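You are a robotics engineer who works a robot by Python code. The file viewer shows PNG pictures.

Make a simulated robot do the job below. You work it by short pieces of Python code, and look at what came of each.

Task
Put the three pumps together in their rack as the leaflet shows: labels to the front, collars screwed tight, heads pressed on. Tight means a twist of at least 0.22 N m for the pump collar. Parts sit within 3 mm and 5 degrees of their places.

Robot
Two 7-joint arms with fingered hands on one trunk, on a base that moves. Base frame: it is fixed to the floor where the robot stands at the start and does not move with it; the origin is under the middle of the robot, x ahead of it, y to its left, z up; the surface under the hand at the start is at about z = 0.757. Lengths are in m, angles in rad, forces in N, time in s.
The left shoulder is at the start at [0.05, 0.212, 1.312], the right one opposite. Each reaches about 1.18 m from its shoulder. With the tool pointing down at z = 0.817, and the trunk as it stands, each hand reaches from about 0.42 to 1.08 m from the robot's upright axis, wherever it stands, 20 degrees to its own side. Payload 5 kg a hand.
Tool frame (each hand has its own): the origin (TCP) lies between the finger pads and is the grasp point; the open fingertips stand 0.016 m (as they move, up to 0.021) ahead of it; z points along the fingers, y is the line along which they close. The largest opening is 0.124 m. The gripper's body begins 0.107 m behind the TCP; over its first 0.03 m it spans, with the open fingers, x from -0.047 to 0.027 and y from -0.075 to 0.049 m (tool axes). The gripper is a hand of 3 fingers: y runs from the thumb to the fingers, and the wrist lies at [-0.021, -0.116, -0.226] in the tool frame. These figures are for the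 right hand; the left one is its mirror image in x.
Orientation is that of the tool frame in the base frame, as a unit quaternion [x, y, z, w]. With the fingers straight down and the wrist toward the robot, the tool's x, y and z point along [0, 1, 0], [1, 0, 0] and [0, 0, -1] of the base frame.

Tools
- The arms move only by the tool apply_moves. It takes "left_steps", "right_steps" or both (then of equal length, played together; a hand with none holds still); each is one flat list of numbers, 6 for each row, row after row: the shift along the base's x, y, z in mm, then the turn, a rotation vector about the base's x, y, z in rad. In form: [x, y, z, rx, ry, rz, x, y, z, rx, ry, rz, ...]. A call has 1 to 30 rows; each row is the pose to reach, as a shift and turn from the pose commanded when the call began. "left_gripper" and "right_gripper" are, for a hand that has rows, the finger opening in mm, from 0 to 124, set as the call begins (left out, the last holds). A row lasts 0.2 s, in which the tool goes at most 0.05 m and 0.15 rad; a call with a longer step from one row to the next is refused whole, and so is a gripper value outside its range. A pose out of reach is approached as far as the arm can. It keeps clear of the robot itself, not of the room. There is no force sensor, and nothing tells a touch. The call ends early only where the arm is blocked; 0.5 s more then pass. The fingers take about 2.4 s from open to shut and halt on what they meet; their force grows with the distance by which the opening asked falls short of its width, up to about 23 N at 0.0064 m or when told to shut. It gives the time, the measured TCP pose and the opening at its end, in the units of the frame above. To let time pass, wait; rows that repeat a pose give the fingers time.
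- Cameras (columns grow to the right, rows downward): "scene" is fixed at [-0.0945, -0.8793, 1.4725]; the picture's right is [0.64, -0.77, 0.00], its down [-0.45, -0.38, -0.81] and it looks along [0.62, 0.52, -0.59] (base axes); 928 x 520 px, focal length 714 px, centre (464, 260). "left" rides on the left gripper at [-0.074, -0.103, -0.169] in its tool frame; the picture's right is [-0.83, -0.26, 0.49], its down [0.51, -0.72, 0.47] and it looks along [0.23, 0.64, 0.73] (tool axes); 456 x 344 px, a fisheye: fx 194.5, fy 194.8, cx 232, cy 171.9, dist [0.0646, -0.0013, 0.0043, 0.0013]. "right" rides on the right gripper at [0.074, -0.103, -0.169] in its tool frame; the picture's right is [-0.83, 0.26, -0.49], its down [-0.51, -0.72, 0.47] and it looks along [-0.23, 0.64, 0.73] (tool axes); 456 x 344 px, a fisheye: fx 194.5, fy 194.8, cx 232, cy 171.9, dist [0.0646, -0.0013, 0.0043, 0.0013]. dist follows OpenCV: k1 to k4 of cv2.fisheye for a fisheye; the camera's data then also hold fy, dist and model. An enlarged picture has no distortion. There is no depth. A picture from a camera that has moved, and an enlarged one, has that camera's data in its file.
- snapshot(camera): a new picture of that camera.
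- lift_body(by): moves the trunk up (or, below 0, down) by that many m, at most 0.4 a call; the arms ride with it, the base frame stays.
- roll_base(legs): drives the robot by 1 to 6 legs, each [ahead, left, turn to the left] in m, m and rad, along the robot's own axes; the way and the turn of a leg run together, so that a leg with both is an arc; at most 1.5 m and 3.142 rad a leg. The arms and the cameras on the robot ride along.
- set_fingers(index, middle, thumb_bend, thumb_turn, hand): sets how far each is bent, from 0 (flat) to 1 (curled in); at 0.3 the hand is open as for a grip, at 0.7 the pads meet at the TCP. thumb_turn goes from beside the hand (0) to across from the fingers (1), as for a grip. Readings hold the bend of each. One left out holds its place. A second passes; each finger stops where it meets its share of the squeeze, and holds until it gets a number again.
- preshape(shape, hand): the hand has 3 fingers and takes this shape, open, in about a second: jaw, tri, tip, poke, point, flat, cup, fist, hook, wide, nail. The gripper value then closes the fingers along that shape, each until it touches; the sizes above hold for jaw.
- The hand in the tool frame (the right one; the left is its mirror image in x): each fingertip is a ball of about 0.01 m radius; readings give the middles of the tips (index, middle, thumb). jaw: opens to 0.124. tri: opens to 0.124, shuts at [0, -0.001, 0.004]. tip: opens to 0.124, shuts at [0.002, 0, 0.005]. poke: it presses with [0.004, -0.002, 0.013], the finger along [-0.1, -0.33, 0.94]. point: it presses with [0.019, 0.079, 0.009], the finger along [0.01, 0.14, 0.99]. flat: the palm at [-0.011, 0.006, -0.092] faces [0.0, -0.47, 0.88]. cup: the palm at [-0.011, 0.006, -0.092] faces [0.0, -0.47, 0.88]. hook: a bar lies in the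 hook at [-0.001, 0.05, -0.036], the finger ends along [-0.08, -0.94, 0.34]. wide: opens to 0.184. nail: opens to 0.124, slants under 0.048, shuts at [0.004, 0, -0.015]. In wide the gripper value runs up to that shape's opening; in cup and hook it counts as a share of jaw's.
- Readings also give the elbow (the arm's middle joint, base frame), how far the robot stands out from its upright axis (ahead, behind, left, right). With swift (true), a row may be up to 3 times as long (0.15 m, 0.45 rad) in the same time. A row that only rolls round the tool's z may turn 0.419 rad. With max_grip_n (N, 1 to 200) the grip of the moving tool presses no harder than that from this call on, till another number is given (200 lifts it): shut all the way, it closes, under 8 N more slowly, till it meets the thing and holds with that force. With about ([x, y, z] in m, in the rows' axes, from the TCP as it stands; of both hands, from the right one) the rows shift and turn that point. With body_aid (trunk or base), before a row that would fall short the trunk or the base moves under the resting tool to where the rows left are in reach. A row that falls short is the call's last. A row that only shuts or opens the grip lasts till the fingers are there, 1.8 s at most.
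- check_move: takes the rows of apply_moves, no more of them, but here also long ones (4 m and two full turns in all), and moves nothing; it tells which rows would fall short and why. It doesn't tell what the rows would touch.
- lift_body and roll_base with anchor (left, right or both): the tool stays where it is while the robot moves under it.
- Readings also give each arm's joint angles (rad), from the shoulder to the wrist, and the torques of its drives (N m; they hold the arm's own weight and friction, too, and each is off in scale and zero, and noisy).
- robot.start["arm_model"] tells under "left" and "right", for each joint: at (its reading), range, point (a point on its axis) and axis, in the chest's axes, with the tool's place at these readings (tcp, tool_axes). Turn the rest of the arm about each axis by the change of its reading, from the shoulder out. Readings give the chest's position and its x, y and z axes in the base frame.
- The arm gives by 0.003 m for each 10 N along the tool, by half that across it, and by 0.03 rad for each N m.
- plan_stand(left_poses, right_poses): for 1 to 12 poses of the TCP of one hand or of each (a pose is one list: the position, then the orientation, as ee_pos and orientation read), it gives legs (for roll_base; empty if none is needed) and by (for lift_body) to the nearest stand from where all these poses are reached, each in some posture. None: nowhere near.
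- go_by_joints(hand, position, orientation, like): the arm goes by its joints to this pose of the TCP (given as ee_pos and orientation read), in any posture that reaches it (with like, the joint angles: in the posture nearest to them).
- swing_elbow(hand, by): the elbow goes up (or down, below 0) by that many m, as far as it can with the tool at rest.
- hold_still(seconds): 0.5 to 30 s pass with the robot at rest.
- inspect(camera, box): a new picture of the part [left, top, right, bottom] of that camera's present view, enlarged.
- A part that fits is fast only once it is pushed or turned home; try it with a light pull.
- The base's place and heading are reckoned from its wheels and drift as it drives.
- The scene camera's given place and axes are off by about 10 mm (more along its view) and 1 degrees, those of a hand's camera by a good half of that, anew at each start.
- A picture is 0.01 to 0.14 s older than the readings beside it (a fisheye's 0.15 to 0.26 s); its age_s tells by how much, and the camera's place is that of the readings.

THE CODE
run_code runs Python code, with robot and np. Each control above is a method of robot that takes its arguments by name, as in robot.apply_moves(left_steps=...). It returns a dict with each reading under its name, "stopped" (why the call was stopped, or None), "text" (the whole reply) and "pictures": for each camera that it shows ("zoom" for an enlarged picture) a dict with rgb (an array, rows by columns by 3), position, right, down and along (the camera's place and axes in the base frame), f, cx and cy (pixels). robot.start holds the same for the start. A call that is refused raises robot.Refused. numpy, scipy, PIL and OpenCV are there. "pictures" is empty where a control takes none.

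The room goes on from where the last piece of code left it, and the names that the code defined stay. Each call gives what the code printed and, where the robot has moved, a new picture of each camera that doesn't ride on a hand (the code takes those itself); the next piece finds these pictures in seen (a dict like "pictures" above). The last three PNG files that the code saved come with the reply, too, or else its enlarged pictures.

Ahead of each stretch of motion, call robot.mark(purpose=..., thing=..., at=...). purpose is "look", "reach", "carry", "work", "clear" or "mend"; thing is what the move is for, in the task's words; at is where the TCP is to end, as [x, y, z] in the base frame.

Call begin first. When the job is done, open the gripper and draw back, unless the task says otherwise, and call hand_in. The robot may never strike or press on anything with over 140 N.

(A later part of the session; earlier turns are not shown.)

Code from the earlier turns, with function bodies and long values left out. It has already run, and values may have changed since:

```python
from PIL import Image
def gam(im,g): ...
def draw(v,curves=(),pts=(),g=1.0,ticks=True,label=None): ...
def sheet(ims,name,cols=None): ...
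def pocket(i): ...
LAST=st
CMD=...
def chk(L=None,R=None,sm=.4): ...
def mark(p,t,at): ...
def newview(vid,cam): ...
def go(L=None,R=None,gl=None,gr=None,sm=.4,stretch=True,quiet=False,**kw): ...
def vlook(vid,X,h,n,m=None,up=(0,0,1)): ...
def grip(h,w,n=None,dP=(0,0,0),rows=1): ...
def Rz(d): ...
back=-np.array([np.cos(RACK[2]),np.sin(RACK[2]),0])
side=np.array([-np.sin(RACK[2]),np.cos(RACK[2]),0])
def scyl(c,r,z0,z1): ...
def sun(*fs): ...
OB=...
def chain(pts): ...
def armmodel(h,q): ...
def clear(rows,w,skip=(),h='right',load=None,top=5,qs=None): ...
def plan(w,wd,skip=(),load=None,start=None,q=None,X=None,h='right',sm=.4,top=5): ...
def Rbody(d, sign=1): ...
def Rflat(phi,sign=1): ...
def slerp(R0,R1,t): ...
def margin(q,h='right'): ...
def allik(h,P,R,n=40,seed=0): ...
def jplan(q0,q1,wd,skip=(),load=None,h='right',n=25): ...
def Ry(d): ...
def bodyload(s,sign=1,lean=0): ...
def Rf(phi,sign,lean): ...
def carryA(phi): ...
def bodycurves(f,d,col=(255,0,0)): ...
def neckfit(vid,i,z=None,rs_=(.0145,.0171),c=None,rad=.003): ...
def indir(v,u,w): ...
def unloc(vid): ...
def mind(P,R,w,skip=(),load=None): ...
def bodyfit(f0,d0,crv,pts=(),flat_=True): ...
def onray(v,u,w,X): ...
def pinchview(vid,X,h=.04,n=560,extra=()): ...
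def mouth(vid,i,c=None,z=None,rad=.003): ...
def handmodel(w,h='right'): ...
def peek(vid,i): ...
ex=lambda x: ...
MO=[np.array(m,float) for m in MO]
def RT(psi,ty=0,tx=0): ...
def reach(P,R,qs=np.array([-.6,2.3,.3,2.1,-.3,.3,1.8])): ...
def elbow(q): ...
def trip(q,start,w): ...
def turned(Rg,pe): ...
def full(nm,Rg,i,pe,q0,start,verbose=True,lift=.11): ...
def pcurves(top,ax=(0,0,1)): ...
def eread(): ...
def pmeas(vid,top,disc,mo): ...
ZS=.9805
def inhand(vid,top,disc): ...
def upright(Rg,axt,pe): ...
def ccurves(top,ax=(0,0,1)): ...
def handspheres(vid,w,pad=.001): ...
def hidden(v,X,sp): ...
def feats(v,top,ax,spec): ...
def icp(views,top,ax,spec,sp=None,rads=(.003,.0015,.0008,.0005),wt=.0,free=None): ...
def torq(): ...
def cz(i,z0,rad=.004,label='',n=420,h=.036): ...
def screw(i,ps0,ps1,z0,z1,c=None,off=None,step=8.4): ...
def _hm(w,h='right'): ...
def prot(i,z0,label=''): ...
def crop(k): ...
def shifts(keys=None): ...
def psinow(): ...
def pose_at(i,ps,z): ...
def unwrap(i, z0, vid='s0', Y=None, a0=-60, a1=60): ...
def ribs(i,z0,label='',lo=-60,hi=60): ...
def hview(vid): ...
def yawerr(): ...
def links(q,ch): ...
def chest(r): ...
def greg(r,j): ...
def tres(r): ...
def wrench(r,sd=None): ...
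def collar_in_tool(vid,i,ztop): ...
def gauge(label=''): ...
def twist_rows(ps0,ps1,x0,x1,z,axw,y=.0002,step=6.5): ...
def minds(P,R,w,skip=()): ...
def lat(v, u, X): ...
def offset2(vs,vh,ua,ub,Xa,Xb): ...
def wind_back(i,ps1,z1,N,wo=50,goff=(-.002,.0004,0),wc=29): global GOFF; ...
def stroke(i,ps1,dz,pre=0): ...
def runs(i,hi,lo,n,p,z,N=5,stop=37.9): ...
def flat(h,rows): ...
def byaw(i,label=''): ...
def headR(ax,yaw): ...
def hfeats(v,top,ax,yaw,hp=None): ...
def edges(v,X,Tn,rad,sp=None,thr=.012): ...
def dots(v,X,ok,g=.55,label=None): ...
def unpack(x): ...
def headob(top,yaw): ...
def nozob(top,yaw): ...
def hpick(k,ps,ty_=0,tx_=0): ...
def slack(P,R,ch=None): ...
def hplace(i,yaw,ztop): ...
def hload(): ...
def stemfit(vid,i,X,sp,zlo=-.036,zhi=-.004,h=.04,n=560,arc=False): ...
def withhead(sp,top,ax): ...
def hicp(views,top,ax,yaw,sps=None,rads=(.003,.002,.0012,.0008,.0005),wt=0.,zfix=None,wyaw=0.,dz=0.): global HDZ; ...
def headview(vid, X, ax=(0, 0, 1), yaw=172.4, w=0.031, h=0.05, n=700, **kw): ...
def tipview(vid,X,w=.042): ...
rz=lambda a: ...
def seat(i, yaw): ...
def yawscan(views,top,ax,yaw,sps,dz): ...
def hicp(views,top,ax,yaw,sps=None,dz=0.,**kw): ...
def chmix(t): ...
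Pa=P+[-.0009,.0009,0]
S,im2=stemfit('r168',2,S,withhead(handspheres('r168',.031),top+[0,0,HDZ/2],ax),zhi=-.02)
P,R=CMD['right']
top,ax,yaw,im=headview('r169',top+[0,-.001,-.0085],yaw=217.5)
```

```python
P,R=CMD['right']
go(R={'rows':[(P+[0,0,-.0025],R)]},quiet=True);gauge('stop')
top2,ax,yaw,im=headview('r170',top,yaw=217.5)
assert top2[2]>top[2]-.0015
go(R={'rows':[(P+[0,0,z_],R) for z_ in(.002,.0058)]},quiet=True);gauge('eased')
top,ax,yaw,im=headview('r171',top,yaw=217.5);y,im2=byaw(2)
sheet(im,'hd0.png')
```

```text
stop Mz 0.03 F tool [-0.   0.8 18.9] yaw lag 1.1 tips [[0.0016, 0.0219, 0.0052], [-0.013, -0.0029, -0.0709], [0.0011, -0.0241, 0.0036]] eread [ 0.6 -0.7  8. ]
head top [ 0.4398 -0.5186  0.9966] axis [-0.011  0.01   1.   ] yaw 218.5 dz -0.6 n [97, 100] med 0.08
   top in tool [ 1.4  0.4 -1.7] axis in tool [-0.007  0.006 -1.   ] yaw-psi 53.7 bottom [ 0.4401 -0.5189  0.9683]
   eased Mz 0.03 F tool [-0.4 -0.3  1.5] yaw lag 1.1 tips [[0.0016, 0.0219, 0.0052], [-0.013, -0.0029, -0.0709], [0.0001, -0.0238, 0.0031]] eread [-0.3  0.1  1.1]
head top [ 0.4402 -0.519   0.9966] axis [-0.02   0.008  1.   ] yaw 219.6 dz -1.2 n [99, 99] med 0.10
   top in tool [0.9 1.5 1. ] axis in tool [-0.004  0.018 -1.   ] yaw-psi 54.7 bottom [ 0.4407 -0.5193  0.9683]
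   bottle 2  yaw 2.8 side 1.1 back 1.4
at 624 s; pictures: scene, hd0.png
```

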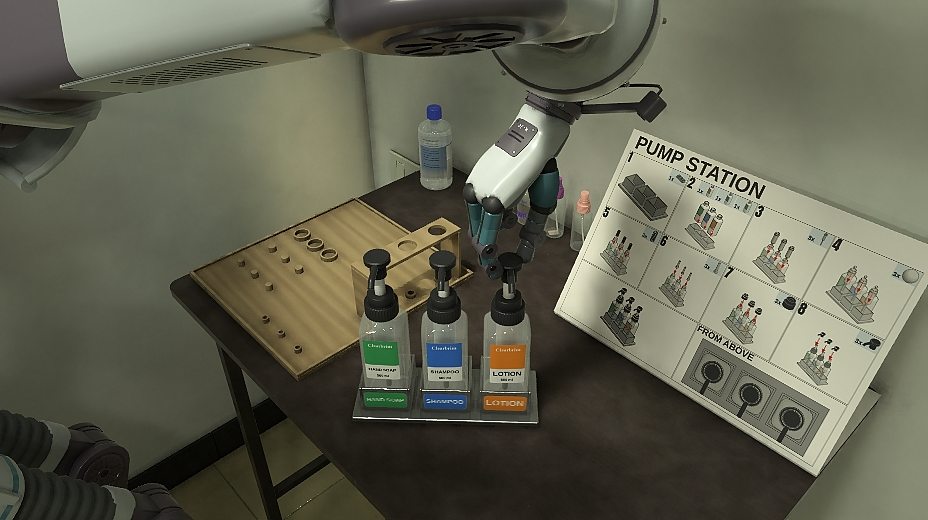

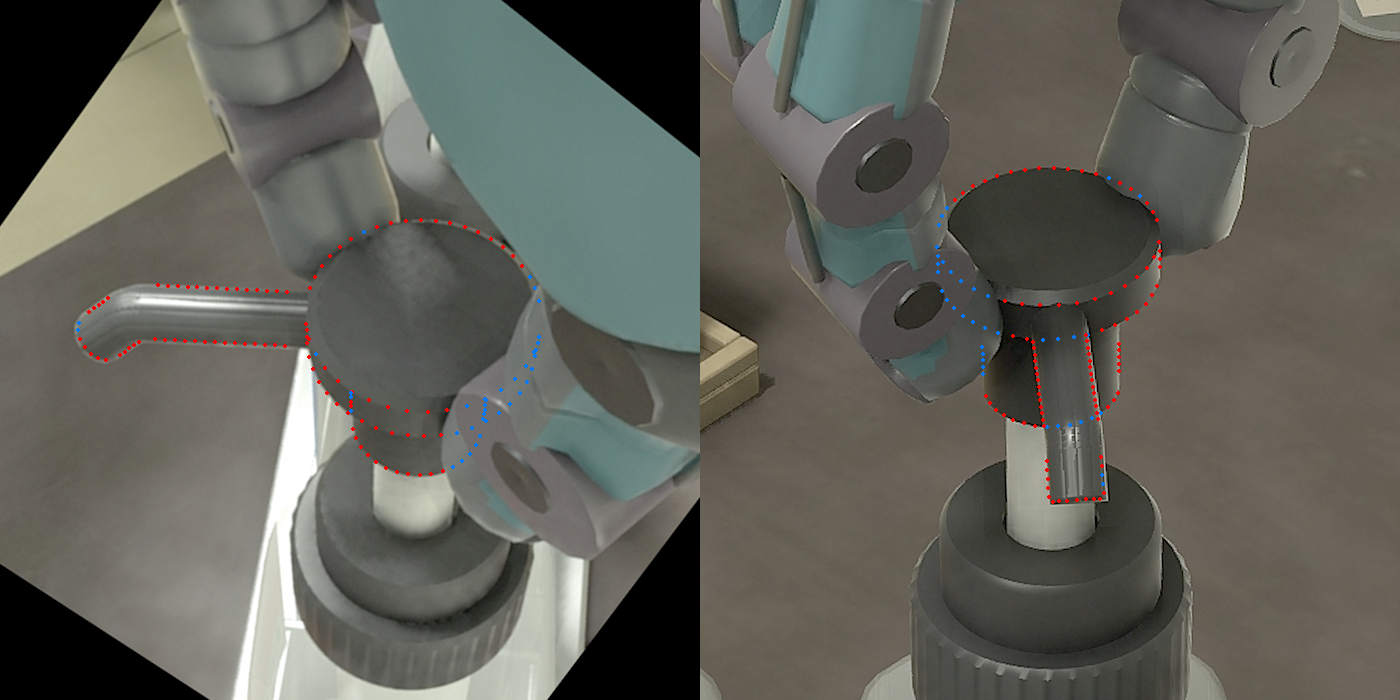

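```python
HTL=np.array([.001,.0015,0]);P,R=CMD['right'];C=P+R@HTL
go(R={'rows':[(C-rz(a_)@R@HTL,rz(a_)@R) for a_ in(-1.1,-2.2)]},max_grip_n=5)
top,ax,yaw,im=headview('r172',top,yaw=217.6)
if 215.8<yaw<219:
    mark('clear','pump head for the lotion',P+[0,0,.05])
    grip('right',44,None)
    top,ax,yaw,im=headview('r173',top,yaw=yaw,w=.044);y,im2=byaw(2)
    sheet([seat(2,yaw)],'hd1.png')
sheet(im,'hd0.png')
```

```text
2 rows
right t 625.4 cmd [ 0.4414 -0.517   0.9936] psi 162.6 err mm [-0.7 -1.2  2.4] mrad [0. 0. 2.] w 0.0278 q [-0.04  1.95  0.12  1.92 -0.96  1.62  0.62] elbow [ 0.18 -0.66  1.41]
head top [ 0.44   -0.5189  0.9966] axis [-0.019  0.009  1.   ] yaw 217.2 dz -2.7 n [99, 103] med 0.09
   top in tool [0.5 1.4 1.8] axis in tool [-0.004  0.018 -1.   ] yaw-psi 54.6 bottom [ 0.4405 -0.5192  0.9683]
t 627.1 w 0.0425 tips [[0.0011, 0.0323, 0.0049], [-0.0136, -0.0047, -0.0585], [-0.0014, -0.033, 0.0042]]
head top [ 0.4418 -0.5181  0.9957] axis [-0.013  0.006  1.   ] yaw 217.9 dz -0.6 n [113, 123] med 0.08
   top in tool [ 0.3 -0.2 -0.4] axis in tool [-0.002  0.009 -1.   ] yaw-psi 55.3 bottom [ 0.4422 -0.5183  0.9674]
   bottle 2  yaw 2.7 side 1.0 back 1.5
P2 collar top z 0.9412 lateral -1.0 q 3.75
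head top [ 0.4419 -0.5181  0.9957] axis [-0.013  0.004  1.   ] yaw 218.0 dz 0.0 n [125] med 0.11
   pump 2: head top over collar 54.5 mm, sideways 0.1, nozzle 1.2 from the front
at 627 s; pictures: scene, hd1.png, hd0.png
```

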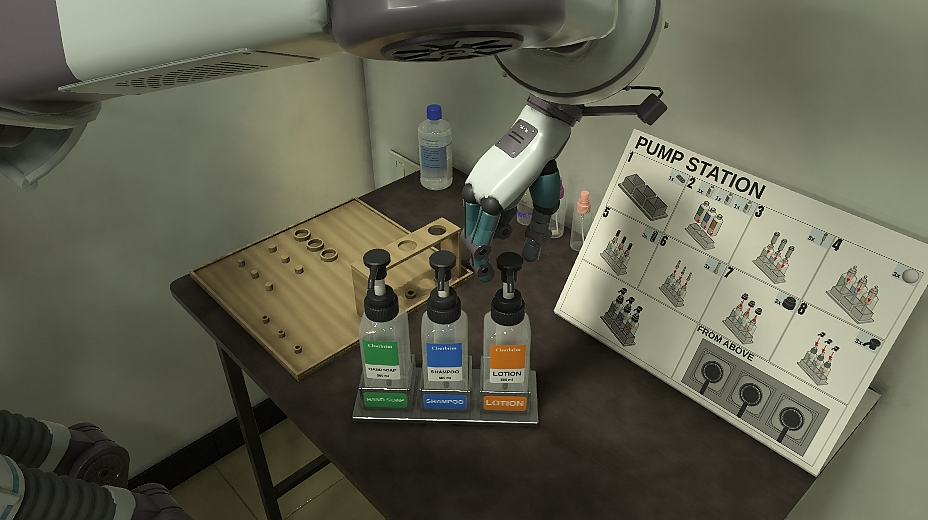

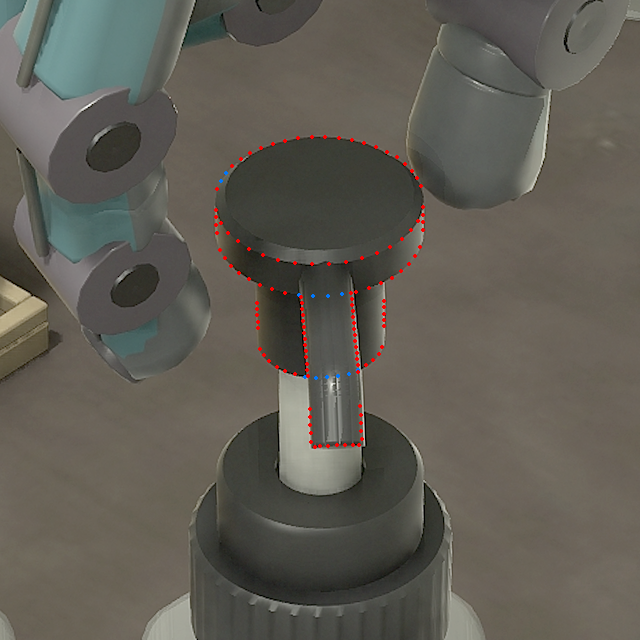

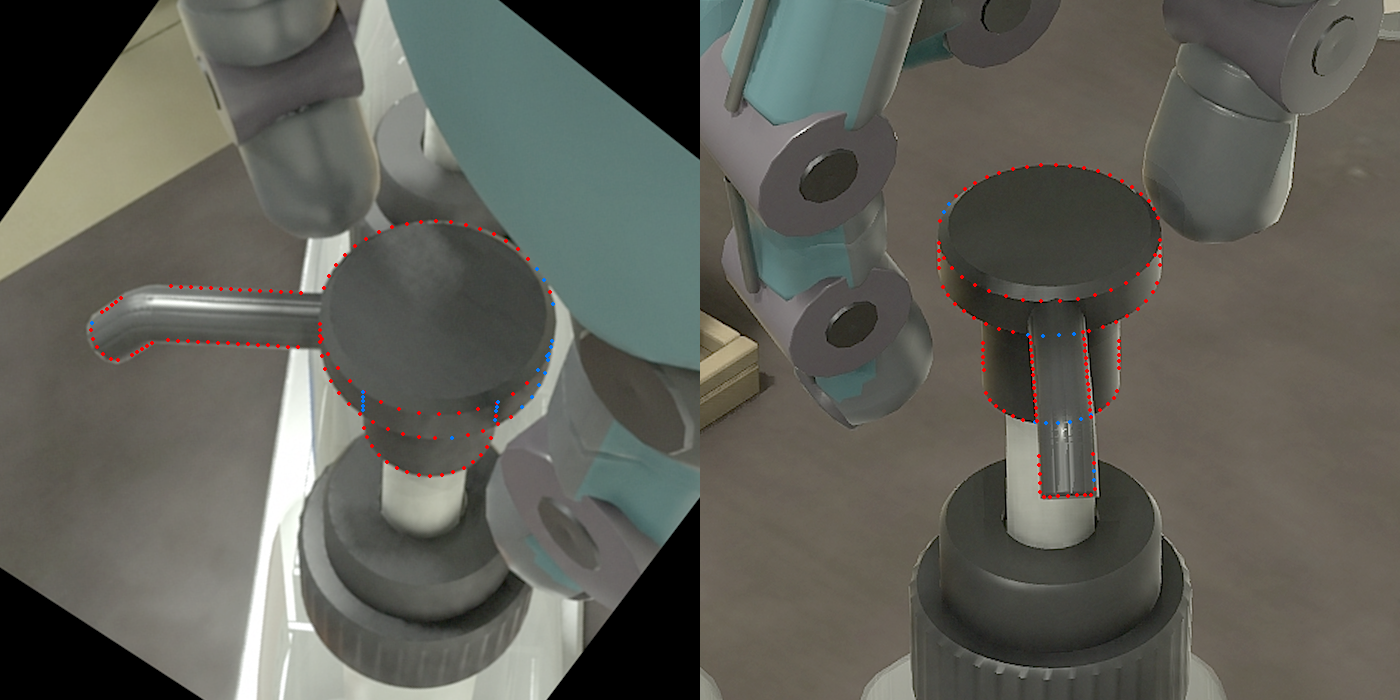

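```python
OB['stem2']=sun(scyl(MO[2],.0065,.94,ZS),headob(top,yaw))
P,R=CMD['right']
w=[(P+[0,0,.045],R,.15),(P+[.02,.02,.125],R)]
q=plan(w,.09);r=chk(R=w);assert 'every row' in r['text']
mark('clear','pump head for the lotion',w[-1][0])
go(R=w,gr=100)
sheet([seat(i,y_) for i,y_ in enumerate((215.6,217.4,218.0))],'hd1.png')
sheet([byaw(i)[1] for i in range(3)],'hd2.png');shifts()
print([np.round(pocket(i),4) for i in range(3)],np.round(MO,4),side,back)
newview('r174','right')
v=vlook('r174',np.r_[pocket(1),.86],.16,900);vs=vlook('s0',np.r_[pocket(1),.87],.16,900)
sheet([draw(v,g=.7),draw(vs,g=.75)],'hd0.png')
```

```text
6 rows; q [ 0.09  2.04  0.18  1.89 -0.8   1.78  0.66] elbow [ 0.17 -0.64  1.47] margins [1.12 0.53 2.39 0.6  1.91 0.23 2.34] err 0.000 step 0.05 
  clear: stem1 18 (index r0), stem2 27 (thumb r0), top1 50 (index r0), top2 53 (thumb r0), bottle1 66 (index r0)
6 rows: every row is in reach
right fingertips at the last pose, as now bent (base frame): [[0.431, -0.488, 1.115], [0.47, -0.486, 1.178], [0.493, -0.506, 1.116]]
6 rows
right t 628.8 cmd [ 0.4614 -0.497   1.1186] psi 162.6 err mm [0.6 0.1 1.9] mrad [0. 0. 2.] w 0.1027 q [ 0.09  2.05  0.18  1.89 -0.79  1.77  0.65] elbow [ 0.17 -0.63  1.47]
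P0 collar top z 0.9426 lateral 1.9 q 3.72
head top [ 0.3482 -0.3936  0.997 ] axis [-0.006 -0.     1.   ] yaw 215.6 dz 0.0 n [121] med 0.05
   pump 0: head top over collar 54.5 mm, sideways -0.1, nozzle -1.2 from the front
P1 collar top z 0.9417 lateral -1.4 q 3.19
head top [ 0.3948 -0.4556  0.9963] axis [-0.019  0.     1.   ] yaw 217.7 dz 0.0 n [126] med 0.10
   pump 1: head top over collar 54.6 mm, sideways 0.4, nozzle 0.8 from the front
P2 collar top z 0.9412 lateral -0.9 q 3.70
head top [ 0.4419 -0.518   0.9957] axis [-0.015  0.004  1.   ] yaw 217.9 dz 0.0 n [126] med 0.10
   pump 2: head top over collar 54.5 mm, sideways 0.0, nozzle 1.1 from the front
   bottle 0  yaw -1.6 side 1.4 back 2.6
   bottle 1  yaw 2.3 side 0.5 back 1.8
   bottle 2  yaw 2.7 side 1.0 back 1.5
   shifts mm {'L': (0.0, 0.0, 0.98), 'R': (0.0, 0.0, 1.0), 'b0': (0.9, -1.3, 0.75), 'b1': (-0.7, -0.2, 0.88), 'b2': (2.8, 0.2, 0.41)}
[array([ 0.3482, -0.3937]), array([ 0.3949, -0.4561]), array([ 0.4416, -0.5186])] [[ 0.3469 -0.3924  0.9395]
 [ 0.3956 -0.4564  0.9395]
 [ 0.4425 -0.5189  0.9395]] [ 0.5993 -0.8005  0.    ] [ 0.8005  0.5993 -0.    ]
at 629 s; pictures: scene, hd1.png, hd2.png, hd0.png
```

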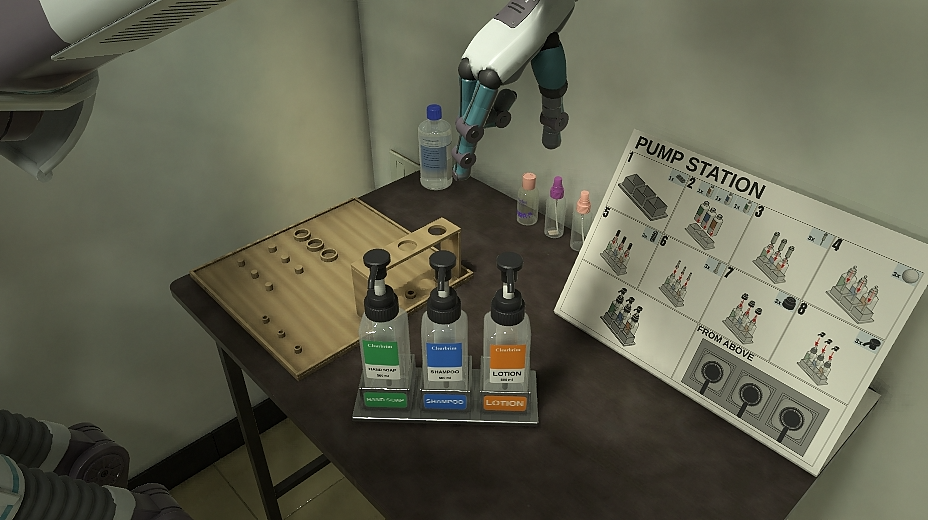

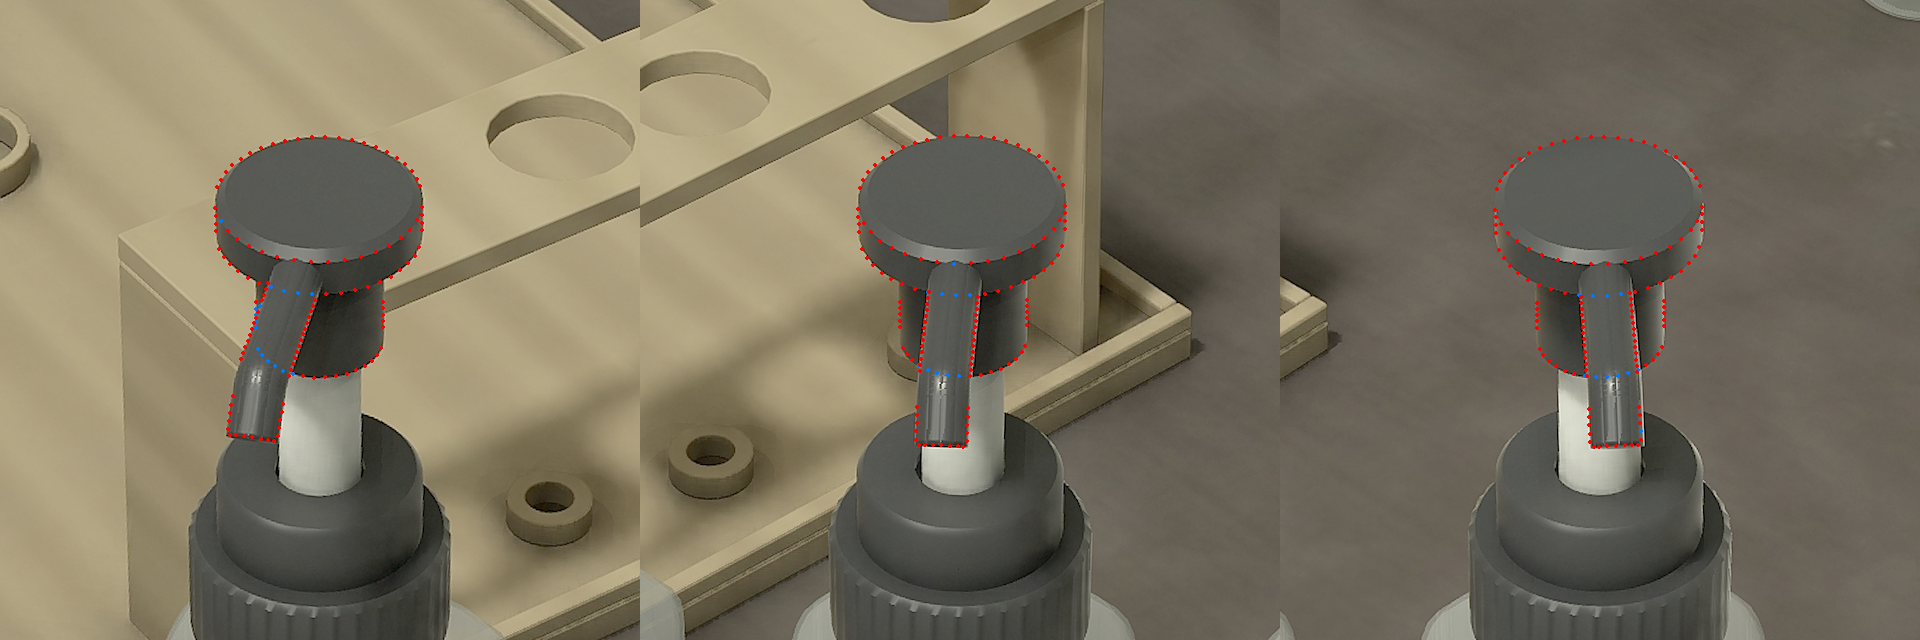

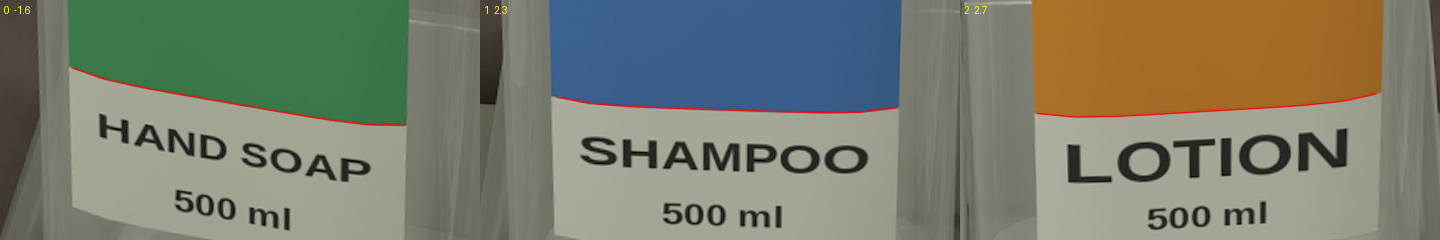

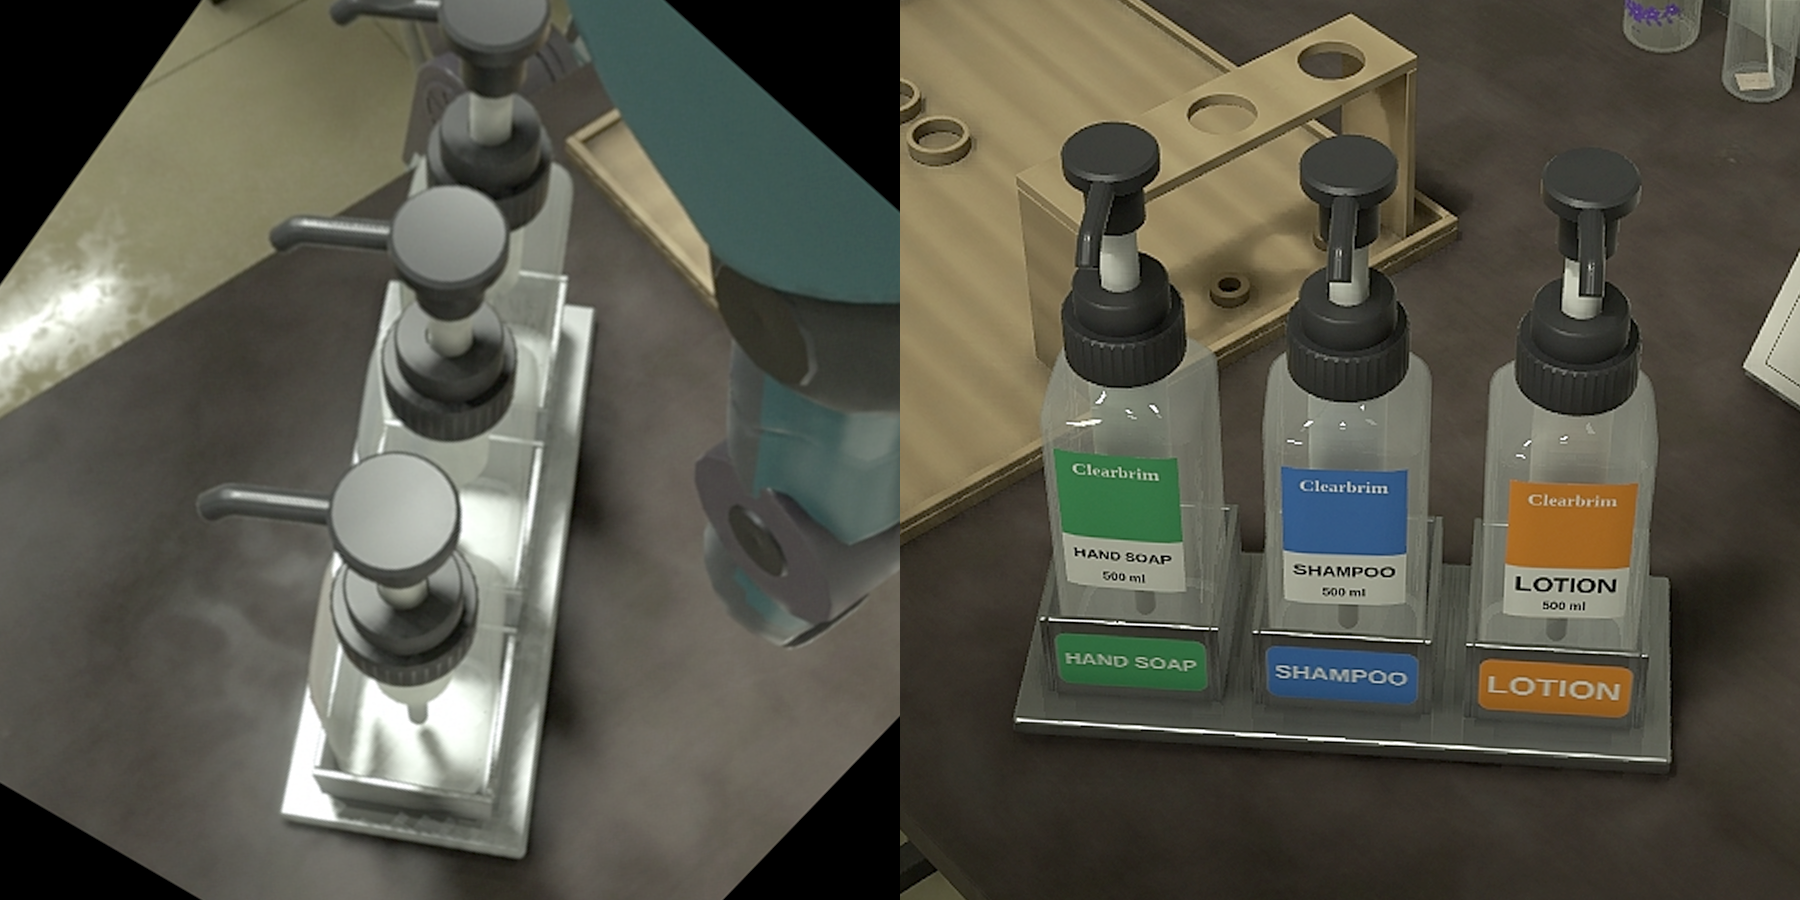

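```python
a=robot.start['pictures']['scene']['rgb'];b=robot.snapshot(camera='scene')['pictures']['scene']['rgb']
sheet([Image.fromarray(gam(x,.75)) for x in(a,b)],'cmp.png',cols=1)
c=robot.inspect(camera='scene',box=[665,330,835,455])['pictures']['zoom']['rgb'];Image.fromarray(gam(c,.8)).save('above.png')
print(LAST['left_gripper_width'],LAST['right_gripper_width'],LAST['left_ee_pos'],LAST['right_ee_pos'])
```

```text
0.0576 0.1027 [0.6427, -0.2709, 1.5421] [0.462, -0.4969, 1.1205]
at 629 s; pictures: cmp.png, above.png
```

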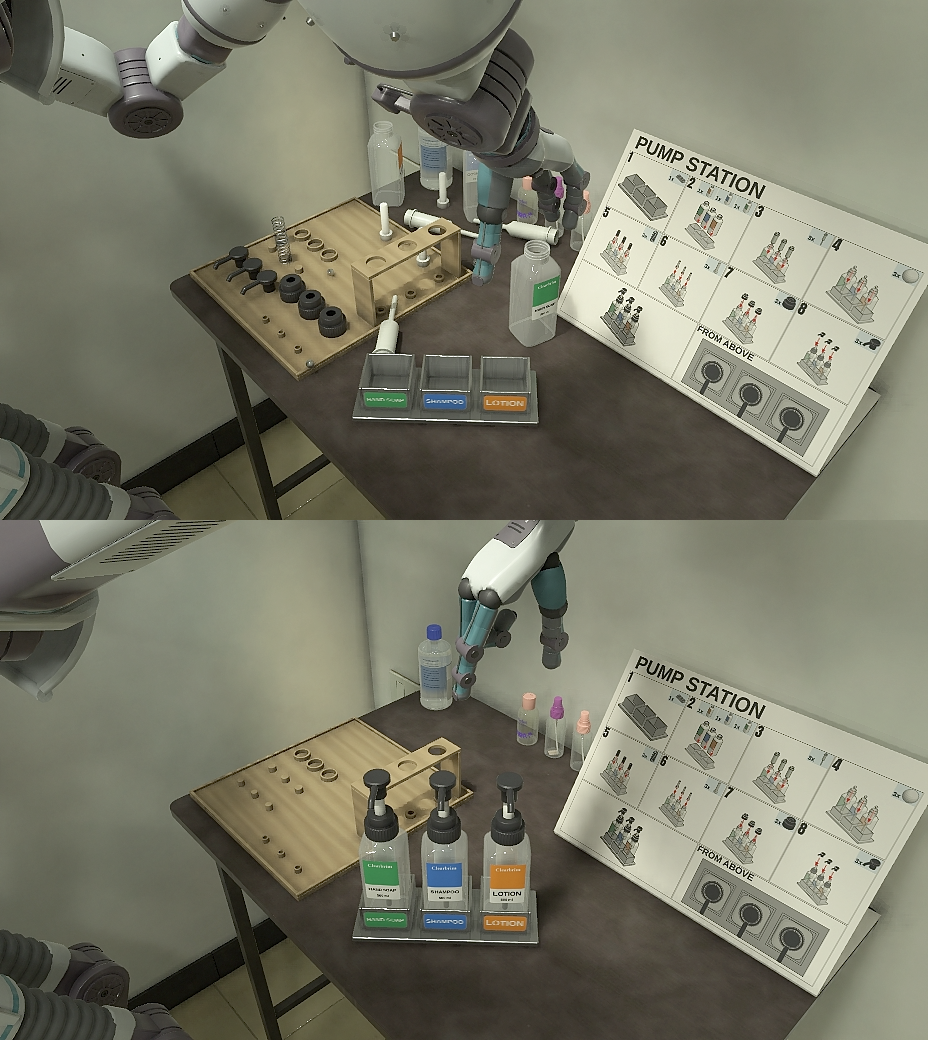

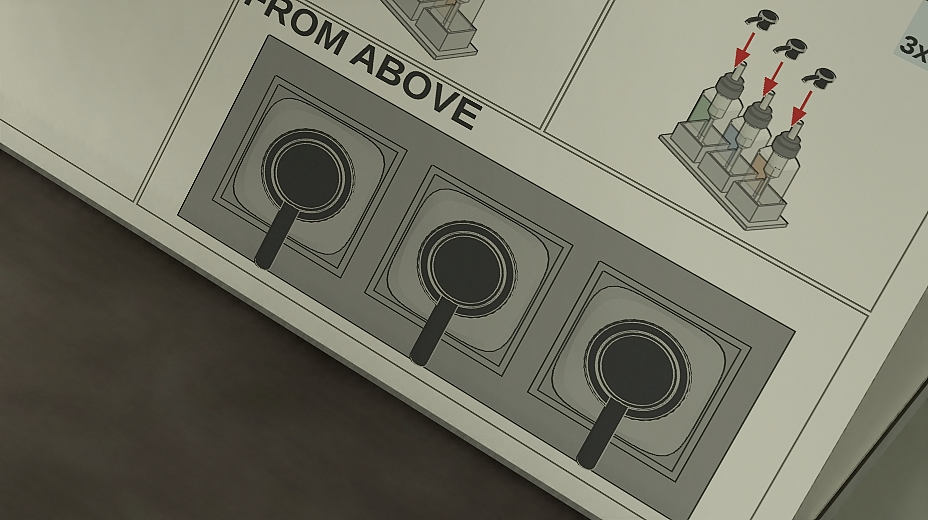

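Request:
hand_in()

```text
Handed in.
```

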